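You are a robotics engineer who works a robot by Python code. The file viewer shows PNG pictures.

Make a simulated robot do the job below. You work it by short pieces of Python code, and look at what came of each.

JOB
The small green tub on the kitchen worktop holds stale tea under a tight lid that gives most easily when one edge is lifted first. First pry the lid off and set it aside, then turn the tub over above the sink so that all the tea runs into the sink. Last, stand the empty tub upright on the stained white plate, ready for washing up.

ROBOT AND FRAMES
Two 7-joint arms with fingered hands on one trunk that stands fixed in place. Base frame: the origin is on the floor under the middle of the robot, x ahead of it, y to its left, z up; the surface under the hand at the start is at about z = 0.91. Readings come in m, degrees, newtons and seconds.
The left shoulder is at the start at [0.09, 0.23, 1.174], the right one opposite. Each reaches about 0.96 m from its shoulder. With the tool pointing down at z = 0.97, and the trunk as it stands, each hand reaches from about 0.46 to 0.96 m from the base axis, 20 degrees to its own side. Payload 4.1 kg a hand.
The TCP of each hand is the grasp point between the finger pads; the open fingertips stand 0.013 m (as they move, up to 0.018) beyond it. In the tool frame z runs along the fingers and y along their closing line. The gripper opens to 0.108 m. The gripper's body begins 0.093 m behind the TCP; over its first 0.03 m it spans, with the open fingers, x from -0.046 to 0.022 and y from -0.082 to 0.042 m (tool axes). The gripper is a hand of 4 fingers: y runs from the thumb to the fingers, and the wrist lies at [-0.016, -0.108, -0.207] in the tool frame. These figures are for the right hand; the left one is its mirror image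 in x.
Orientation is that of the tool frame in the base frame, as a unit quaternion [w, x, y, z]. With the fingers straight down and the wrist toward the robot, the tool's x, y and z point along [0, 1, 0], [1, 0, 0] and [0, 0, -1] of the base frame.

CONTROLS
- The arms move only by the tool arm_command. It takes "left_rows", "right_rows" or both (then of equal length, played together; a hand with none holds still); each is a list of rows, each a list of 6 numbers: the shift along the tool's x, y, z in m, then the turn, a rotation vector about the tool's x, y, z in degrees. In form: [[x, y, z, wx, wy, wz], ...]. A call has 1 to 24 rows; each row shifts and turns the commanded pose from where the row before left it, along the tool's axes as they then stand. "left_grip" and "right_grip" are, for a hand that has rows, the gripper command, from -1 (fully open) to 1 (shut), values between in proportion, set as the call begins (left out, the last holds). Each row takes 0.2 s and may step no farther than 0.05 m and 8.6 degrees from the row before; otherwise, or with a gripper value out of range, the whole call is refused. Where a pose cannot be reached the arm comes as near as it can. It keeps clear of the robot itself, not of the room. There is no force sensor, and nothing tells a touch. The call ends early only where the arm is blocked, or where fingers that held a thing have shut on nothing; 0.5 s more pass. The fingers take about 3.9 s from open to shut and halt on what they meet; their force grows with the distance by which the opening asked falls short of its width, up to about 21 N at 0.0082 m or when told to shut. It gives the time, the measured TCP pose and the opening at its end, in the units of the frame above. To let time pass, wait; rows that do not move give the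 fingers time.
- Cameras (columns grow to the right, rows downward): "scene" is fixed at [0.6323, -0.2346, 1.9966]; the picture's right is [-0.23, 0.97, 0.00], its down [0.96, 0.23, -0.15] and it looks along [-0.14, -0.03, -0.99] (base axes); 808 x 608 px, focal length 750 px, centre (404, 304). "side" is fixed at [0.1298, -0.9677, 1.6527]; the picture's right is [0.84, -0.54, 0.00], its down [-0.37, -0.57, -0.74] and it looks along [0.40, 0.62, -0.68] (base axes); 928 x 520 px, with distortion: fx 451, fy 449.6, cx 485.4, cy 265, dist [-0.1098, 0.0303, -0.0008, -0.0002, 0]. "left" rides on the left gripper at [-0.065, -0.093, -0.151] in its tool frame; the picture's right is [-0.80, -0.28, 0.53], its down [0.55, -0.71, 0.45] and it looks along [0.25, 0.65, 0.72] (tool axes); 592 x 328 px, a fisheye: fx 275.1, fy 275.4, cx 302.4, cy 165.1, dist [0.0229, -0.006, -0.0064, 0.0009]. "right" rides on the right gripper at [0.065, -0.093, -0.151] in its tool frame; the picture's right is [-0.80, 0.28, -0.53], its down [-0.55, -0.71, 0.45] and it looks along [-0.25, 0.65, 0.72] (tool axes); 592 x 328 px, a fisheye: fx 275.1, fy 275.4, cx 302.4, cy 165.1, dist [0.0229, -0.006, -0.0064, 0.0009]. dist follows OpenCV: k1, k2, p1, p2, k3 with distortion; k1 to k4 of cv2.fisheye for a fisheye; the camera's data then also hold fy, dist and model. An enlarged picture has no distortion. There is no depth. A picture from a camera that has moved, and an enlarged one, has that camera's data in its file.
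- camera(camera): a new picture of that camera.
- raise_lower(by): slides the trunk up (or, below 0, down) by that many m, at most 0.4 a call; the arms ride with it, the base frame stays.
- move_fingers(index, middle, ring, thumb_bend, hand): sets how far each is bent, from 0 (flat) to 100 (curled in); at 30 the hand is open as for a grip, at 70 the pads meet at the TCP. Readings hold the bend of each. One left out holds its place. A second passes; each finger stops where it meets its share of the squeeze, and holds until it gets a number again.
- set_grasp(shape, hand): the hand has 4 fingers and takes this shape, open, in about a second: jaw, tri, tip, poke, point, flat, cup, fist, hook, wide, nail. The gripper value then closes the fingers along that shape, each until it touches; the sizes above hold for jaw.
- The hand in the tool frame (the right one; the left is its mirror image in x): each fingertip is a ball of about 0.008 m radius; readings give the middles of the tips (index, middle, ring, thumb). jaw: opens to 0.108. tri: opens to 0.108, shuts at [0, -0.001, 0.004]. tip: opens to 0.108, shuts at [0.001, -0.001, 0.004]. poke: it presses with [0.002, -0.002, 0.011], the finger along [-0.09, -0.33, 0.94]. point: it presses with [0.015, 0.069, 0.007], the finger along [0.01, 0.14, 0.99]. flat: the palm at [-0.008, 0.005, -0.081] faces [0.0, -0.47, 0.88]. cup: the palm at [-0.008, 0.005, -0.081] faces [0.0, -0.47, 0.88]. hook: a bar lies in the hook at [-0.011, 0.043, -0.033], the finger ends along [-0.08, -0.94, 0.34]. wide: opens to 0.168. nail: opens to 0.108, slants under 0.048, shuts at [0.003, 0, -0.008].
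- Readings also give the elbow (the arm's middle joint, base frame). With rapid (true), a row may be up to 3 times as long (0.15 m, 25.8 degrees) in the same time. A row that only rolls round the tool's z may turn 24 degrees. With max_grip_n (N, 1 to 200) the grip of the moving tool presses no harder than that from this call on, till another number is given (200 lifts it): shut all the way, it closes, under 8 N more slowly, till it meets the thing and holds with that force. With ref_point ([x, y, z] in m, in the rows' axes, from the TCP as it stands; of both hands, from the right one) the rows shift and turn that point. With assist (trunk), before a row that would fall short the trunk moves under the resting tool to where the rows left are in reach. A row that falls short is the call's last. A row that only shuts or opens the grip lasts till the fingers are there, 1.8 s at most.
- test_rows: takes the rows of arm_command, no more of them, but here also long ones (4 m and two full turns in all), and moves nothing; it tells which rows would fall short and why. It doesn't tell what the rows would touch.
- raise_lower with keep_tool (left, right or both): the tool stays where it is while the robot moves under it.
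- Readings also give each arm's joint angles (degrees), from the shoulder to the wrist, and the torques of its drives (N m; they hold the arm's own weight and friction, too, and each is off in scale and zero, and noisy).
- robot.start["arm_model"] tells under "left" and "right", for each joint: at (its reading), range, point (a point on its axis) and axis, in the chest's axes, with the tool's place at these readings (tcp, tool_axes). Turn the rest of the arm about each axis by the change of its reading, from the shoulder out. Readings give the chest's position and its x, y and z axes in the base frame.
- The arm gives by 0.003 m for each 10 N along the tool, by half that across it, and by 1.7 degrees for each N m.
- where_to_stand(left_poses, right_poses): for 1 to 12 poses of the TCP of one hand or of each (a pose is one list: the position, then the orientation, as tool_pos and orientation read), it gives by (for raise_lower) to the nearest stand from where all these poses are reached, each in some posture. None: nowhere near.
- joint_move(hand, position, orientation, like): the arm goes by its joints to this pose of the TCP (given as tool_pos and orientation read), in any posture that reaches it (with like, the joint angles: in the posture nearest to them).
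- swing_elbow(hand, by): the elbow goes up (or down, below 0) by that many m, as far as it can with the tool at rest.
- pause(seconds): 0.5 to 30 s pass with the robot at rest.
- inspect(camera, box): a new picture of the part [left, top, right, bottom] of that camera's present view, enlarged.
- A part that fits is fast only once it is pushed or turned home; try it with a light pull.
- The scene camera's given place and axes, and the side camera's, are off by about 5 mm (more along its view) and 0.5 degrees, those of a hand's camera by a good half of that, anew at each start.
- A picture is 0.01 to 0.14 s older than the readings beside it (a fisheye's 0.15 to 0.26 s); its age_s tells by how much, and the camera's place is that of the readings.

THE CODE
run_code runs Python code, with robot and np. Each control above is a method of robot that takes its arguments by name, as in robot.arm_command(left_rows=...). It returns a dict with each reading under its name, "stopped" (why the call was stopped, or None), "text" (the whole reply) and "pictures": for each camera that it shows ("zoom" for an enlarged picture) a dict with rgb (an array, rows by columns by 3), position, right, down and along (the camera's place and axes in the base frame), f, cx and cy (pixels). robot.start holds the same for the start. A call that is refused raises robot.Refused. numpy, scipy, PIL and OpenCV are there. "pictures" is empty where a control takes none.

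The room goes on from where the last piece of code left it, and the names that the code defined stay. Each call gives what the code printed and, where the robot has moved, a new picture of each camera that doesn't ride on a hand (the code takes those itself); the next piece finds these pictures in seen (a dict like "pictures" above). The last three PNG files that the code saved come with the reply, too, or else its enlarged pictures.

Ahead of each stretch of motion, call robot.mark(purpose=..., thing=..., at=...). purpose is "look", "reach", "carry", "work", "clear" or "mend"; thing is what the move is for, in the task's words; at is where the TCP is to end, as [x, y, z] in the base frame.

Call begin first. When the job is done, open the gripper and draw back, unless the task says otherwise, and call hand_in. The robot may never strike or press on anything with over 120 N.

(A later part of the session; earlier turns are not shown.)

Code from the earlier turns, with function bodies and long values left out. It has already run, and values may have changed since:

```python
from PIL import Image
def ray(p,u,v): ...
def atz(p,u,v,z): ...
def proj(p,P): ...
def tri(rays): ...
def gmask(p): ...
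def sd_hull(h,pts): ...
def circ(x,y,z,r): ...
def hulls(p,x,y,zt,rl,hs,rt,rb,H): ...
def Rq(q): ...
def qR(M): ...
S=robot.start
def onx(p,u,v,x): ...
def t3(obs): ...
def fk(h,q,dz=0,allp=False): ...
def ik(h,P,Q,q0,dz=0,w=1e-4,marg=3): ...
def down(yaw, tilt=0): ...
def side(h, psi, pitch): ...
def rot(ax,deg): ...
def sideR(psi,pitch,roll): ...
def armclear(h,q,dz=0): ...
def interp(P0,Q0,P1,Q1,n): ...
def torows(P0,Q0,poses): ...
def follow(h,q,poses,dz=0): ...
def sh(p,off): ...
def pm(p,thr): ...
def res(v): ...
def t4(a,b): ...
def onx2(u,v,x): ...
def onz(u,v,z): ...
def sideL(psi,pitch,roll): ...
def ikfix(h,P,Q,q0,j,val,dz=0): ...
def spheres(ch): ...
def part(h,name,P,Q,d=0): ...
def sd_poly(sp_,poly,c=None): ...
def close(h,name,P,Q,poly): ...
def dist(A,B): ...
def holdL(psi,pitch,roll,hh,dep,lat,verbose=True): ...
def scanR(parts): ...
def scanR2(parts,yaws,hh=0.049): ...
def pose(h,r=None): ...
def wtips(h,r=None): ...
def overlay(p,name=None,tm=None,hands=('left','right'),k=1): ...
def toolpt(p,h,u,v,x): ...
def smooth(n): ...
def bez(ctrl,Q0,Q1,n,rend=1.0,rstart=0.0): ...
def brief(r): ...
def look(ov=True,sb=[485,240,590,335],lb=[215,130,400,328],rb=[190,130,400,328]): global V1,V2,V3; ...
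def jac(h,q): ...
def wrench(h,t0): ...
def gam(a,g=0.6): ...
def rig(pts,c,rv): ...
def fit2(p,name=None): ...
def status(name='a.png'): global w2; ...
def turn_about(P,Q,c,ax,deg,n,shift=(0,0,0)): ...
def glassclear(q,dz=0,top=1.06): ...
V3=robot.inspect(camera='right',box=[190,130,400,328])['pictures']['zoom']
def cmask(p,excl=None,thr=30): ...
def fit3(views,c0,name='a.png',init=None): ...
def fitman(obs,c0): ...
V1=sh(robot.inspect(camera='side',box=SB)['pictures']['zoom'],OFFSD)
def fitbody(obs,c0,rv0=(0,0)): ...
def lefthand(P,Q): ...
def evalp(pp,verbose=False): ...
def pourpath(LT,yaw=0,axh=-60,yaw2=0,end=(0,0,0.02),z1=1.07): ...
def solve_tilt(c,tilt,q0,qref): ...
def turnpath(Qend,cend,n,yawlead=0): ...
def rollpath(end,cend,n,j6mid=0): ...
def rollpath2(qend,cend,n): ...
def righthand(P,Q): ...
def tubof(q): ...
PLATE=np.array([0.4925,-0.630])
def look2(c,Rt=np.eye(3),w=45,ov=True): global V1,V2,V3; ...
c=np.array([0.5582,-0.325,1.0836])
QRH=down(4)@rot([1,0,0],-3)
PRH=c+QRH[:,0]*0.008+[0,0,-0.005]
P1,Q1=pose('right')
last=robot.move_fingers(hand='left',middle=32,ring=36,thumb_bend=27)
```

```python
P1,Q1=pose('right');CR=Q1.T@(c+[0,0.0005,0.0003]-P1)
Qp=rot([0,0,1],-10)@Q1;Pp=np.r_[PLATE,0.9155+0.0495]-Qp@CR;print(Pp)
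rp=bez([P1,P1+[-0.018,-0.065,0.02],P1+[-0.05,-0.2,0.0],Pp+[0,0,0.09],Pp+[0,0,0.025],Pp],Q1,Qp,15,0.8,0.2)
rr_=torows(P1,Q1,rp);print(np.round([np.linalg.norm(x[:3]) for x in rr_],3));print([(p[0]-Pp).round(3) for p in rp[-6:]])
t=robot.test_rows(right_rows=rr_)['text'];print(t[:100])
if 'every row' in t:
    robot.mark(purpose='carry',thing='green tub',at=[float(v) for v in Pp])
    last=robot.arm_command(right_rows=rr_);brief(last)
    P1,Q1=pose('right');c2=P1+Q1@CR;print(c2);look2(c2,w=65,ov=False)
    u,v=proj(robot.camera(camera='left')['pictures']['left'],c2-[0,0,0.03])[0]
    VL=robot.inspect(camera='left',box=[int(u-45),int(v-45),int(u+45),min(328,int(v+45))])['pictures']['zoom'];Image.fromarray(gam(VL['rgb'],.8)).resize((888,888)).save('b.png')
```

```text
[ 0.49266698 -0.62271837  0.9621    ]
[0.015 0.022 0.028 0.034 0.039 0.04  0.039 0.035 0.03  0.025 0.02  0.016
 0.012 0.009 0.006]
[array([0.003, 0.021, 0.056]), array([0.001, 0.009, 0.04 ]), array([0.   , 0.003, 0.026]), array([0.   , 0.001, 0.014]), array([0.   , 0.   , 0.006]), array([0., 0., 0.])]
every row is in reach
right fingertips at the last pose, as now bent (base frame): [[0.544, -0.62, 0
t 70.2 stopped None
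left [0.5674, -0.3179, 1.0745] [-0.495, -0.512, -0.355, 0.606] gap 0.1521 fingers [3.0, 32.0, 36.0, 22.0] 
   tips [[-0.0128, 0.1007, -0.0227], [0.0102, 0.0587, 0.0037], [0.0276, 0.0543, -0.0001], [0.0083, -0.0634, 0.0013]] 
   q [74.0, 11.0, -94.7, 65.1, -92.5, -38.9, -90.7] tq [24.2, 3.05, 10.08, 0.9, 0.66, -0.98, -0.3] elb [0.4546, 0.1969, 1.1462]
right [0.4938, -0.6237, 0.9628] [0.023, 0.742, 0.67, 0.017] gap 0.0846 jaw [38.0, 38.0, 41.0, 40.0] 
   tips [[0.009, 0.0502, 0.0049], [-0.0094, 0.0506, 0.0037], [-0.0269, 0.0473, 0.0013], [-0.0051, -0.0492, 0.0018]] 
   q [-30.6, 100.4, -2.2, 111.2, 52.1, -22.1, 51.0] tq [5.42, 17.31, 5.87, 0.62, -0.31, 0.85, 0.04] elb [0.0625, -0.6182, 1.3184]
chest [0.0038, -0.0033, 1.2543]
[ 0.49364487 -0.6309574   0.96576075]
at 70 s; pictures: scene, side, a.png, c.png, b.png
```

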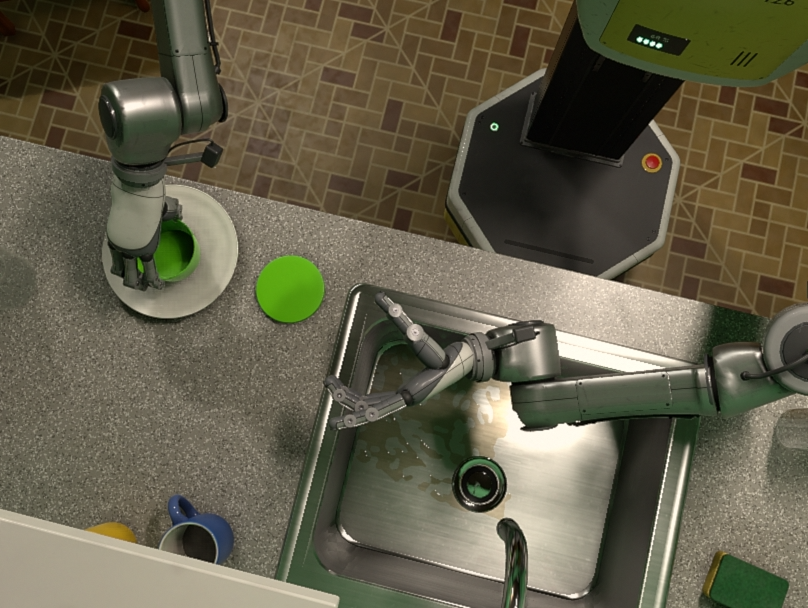

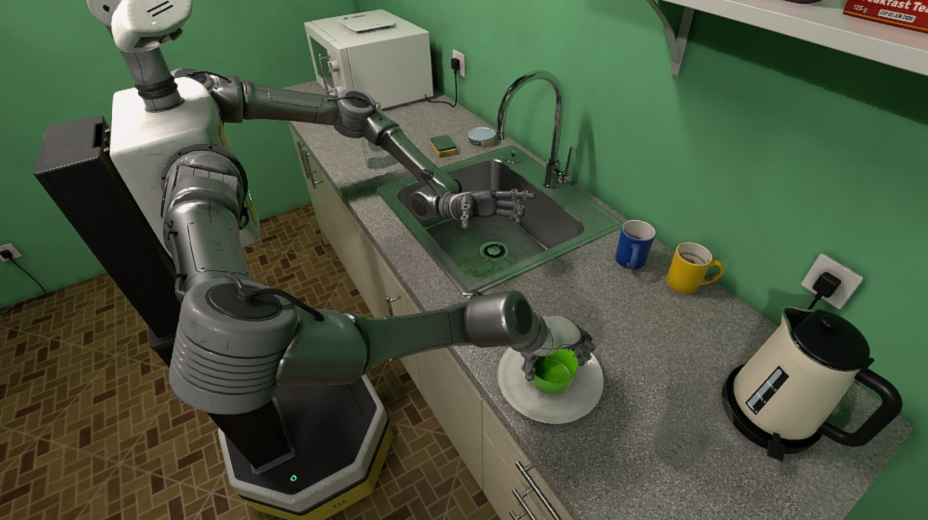

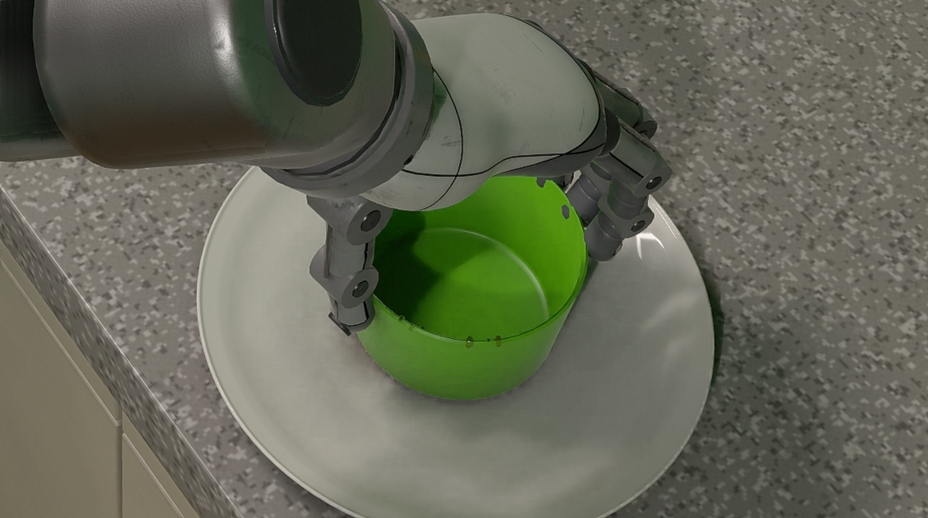

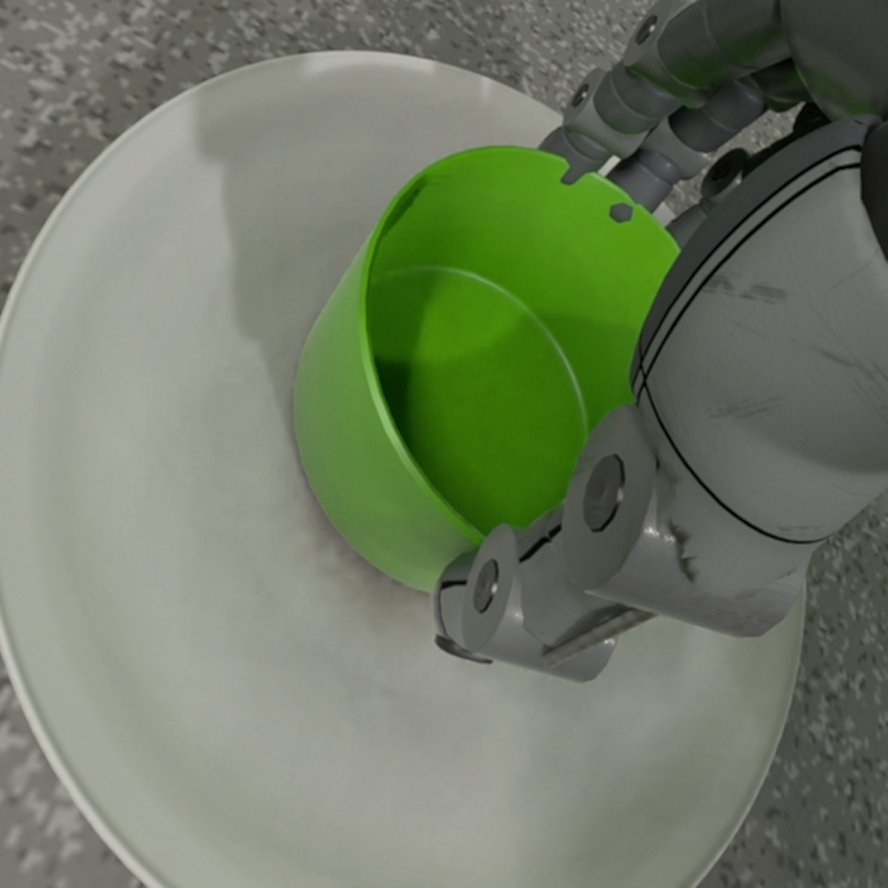

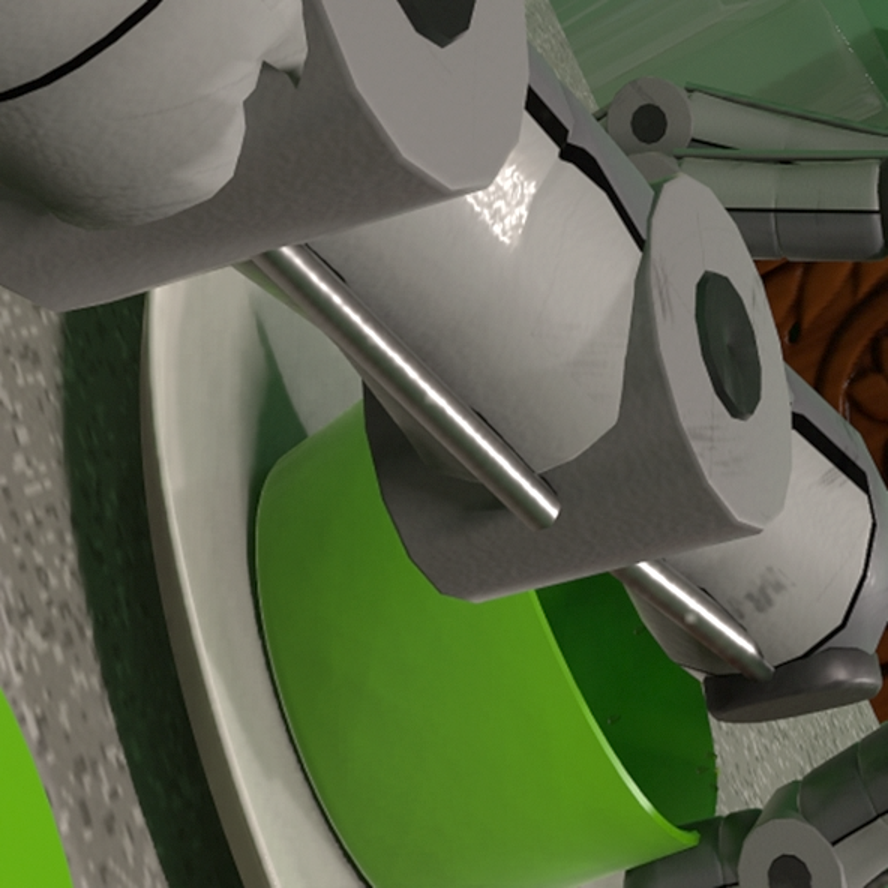

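```python
P1,Q1=pose('right');Pend=P1+[-0.03,0.01,0.14]
robot.mark(purpose='clear',thing='green tub',at=[float(v) for v in Pend])
last=robot.arm_command(right_rows=[[0.]*6],right_grip=-1);print(last['right_finger_gap'],last['right_fingertips'])
rp=bez([P1,P1+[0,0,0.06],P1+[0,0,0.11],Pend],Q1,Q1,7);rr_=torows(P1,Q1,rp)
t=robot.test_rows(right_rows=rr_)['text']
if 'every row' in t and last['right_finger_gap']>0.1:
    last=robot.arm_command(right_rows=rr_);brief(last)
F1=robot.inspect(camera='right',box=[130,90,400,328])['pictures']['zoom'];Image.fromarray(gam(F1['rgb'],.8)).resize((888,888)).save('a.png')
now=robot.camera(camera='scene')['pictures']['scene']
Image.fromarray(np.clip(np.abs(now['rgb'].astype(int)-S['pictures']['scene']['rgb'])*3,0,255).astype(np.uint8)).save('b.png')
Image.fromarray(gam(robot.inspect(camera='side',box=[330,80,600,310])['pictures']['zoom']['rgb'],.8)).save('c.png')
```

```text
0.1035 [[0.0089, 0.0608, 0.0036], [-0.0089, 0.0609, 0.0049], [-0.0271, 0.0619, 0.0016], [-0.0063, -0.061, 0.0024]]
t 75.4 stopped None
left [0.568, -0.3182, 1.0741] [-0.495, -0.512, -0.355, 0.606] gap 0.1521 fingers [3.0, 32.0, 36.0, 21.0] 
   tips [[-0.0128, 0.1007, -0.0227], [0.0102, 0.0587, 0.0037], [0.0276, 0.0543, -0.0001], [0.0083, -0.0634, 0.0013]] 
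   q [74.0, 11.0, -94.7, 65.0, -92.6, -38.9, -90.6] tq [24.03, 3.22, 10.73, 1.0, 0.69, -0.93, -0.28] elb [0.4546, 0.1969, 1.1462]
right [0.4628, -0.6162, 1.102] [0.021, 0.743, 0.669, 0.017] gap 0.1036 jaw [31.0, 30.0, 30.0, 31.0] 
   tips [[0.0089, 0.0608, 0.0036], [-0.0089, 0.0609, 0.0049], [-0.0271, 0.0619, 0.0016], [-0.0063, -0.061, 0.0024]] 
   q [-45.3, 87.8, 44.6, 119.6, 75.8, -53.1, 27.8] tq [3.15, 13.47, 8.6, 0.09, -0.94, 0.96, 0.09] elb [-0.008, -0.6131, 1.2839]
chest [0.0039, -0.0038, 1.2548]
at 75 s; pictures: scene, side, a.png, b.png, c.png
```

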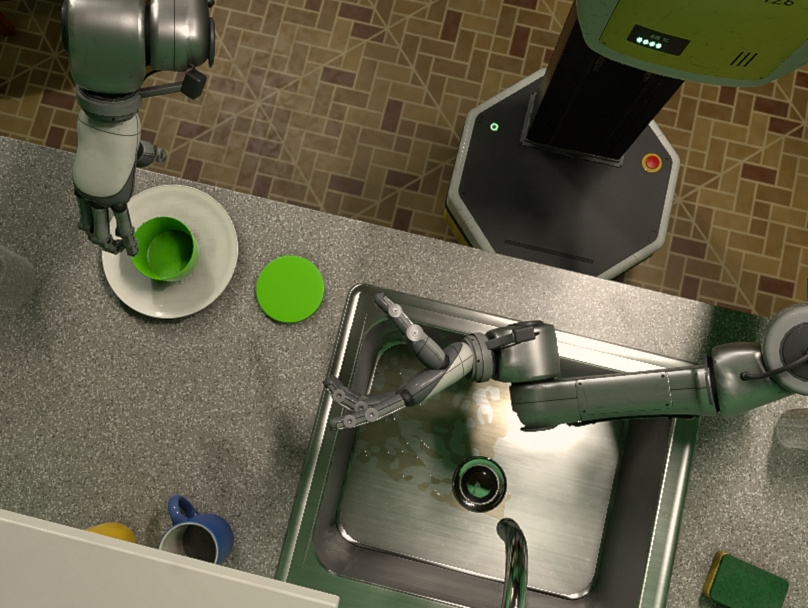

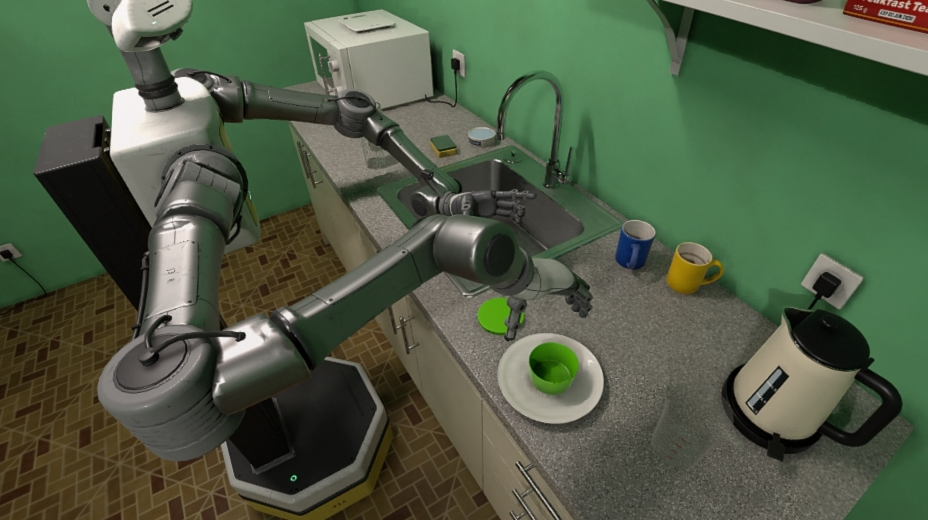

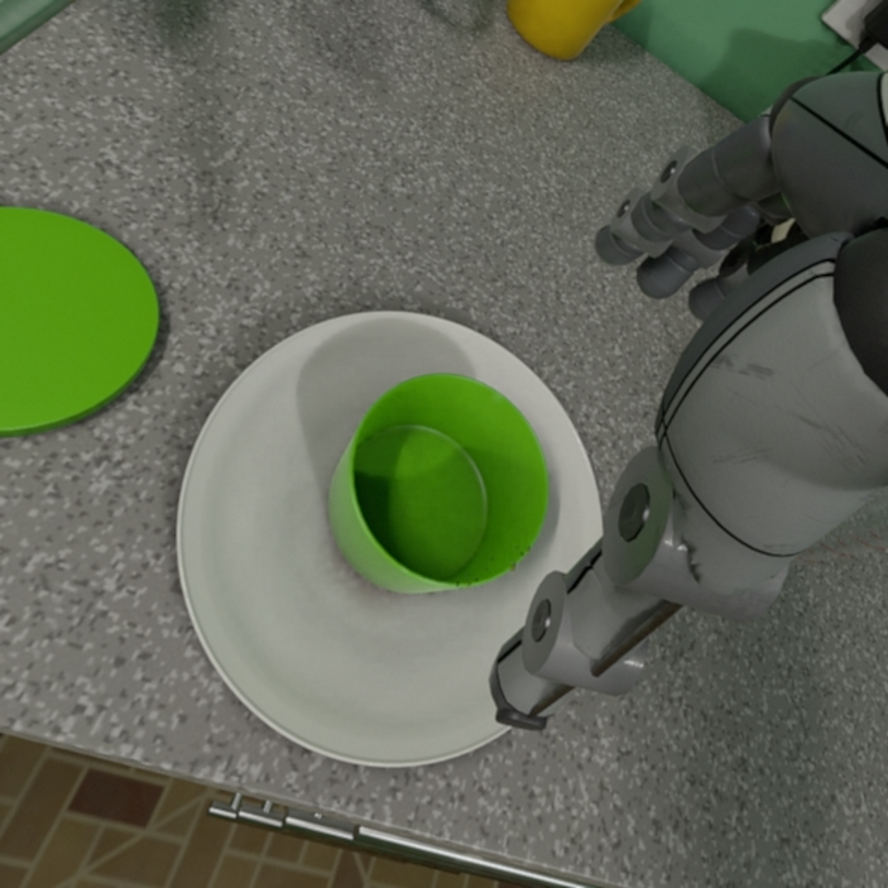

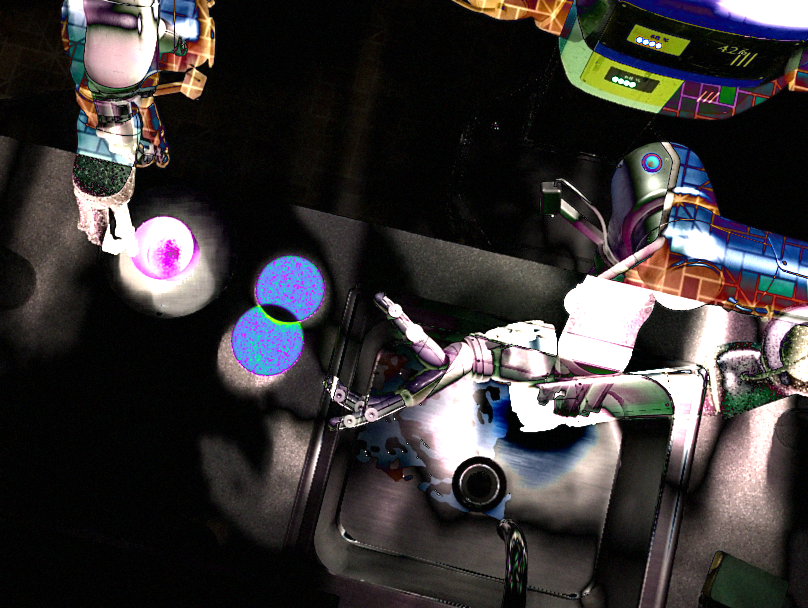

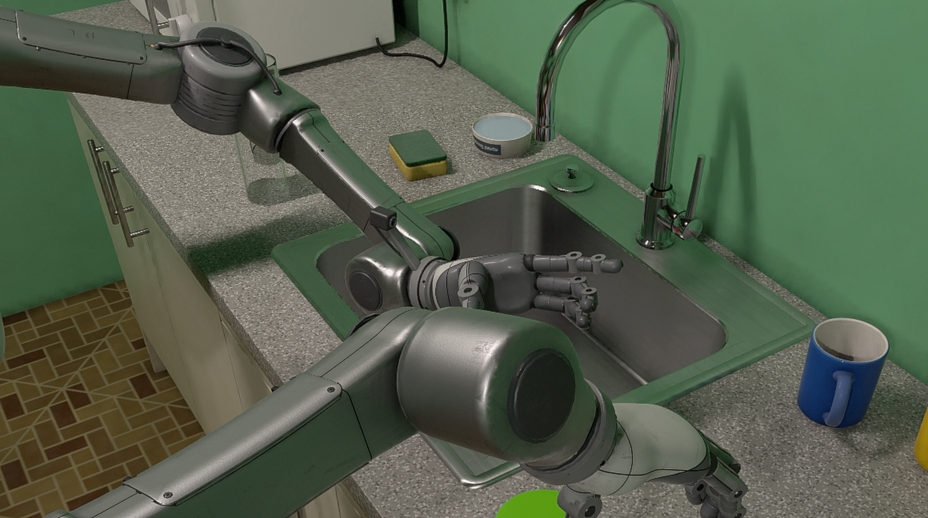

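Request:
hand_in()

```text
Handed in.
```

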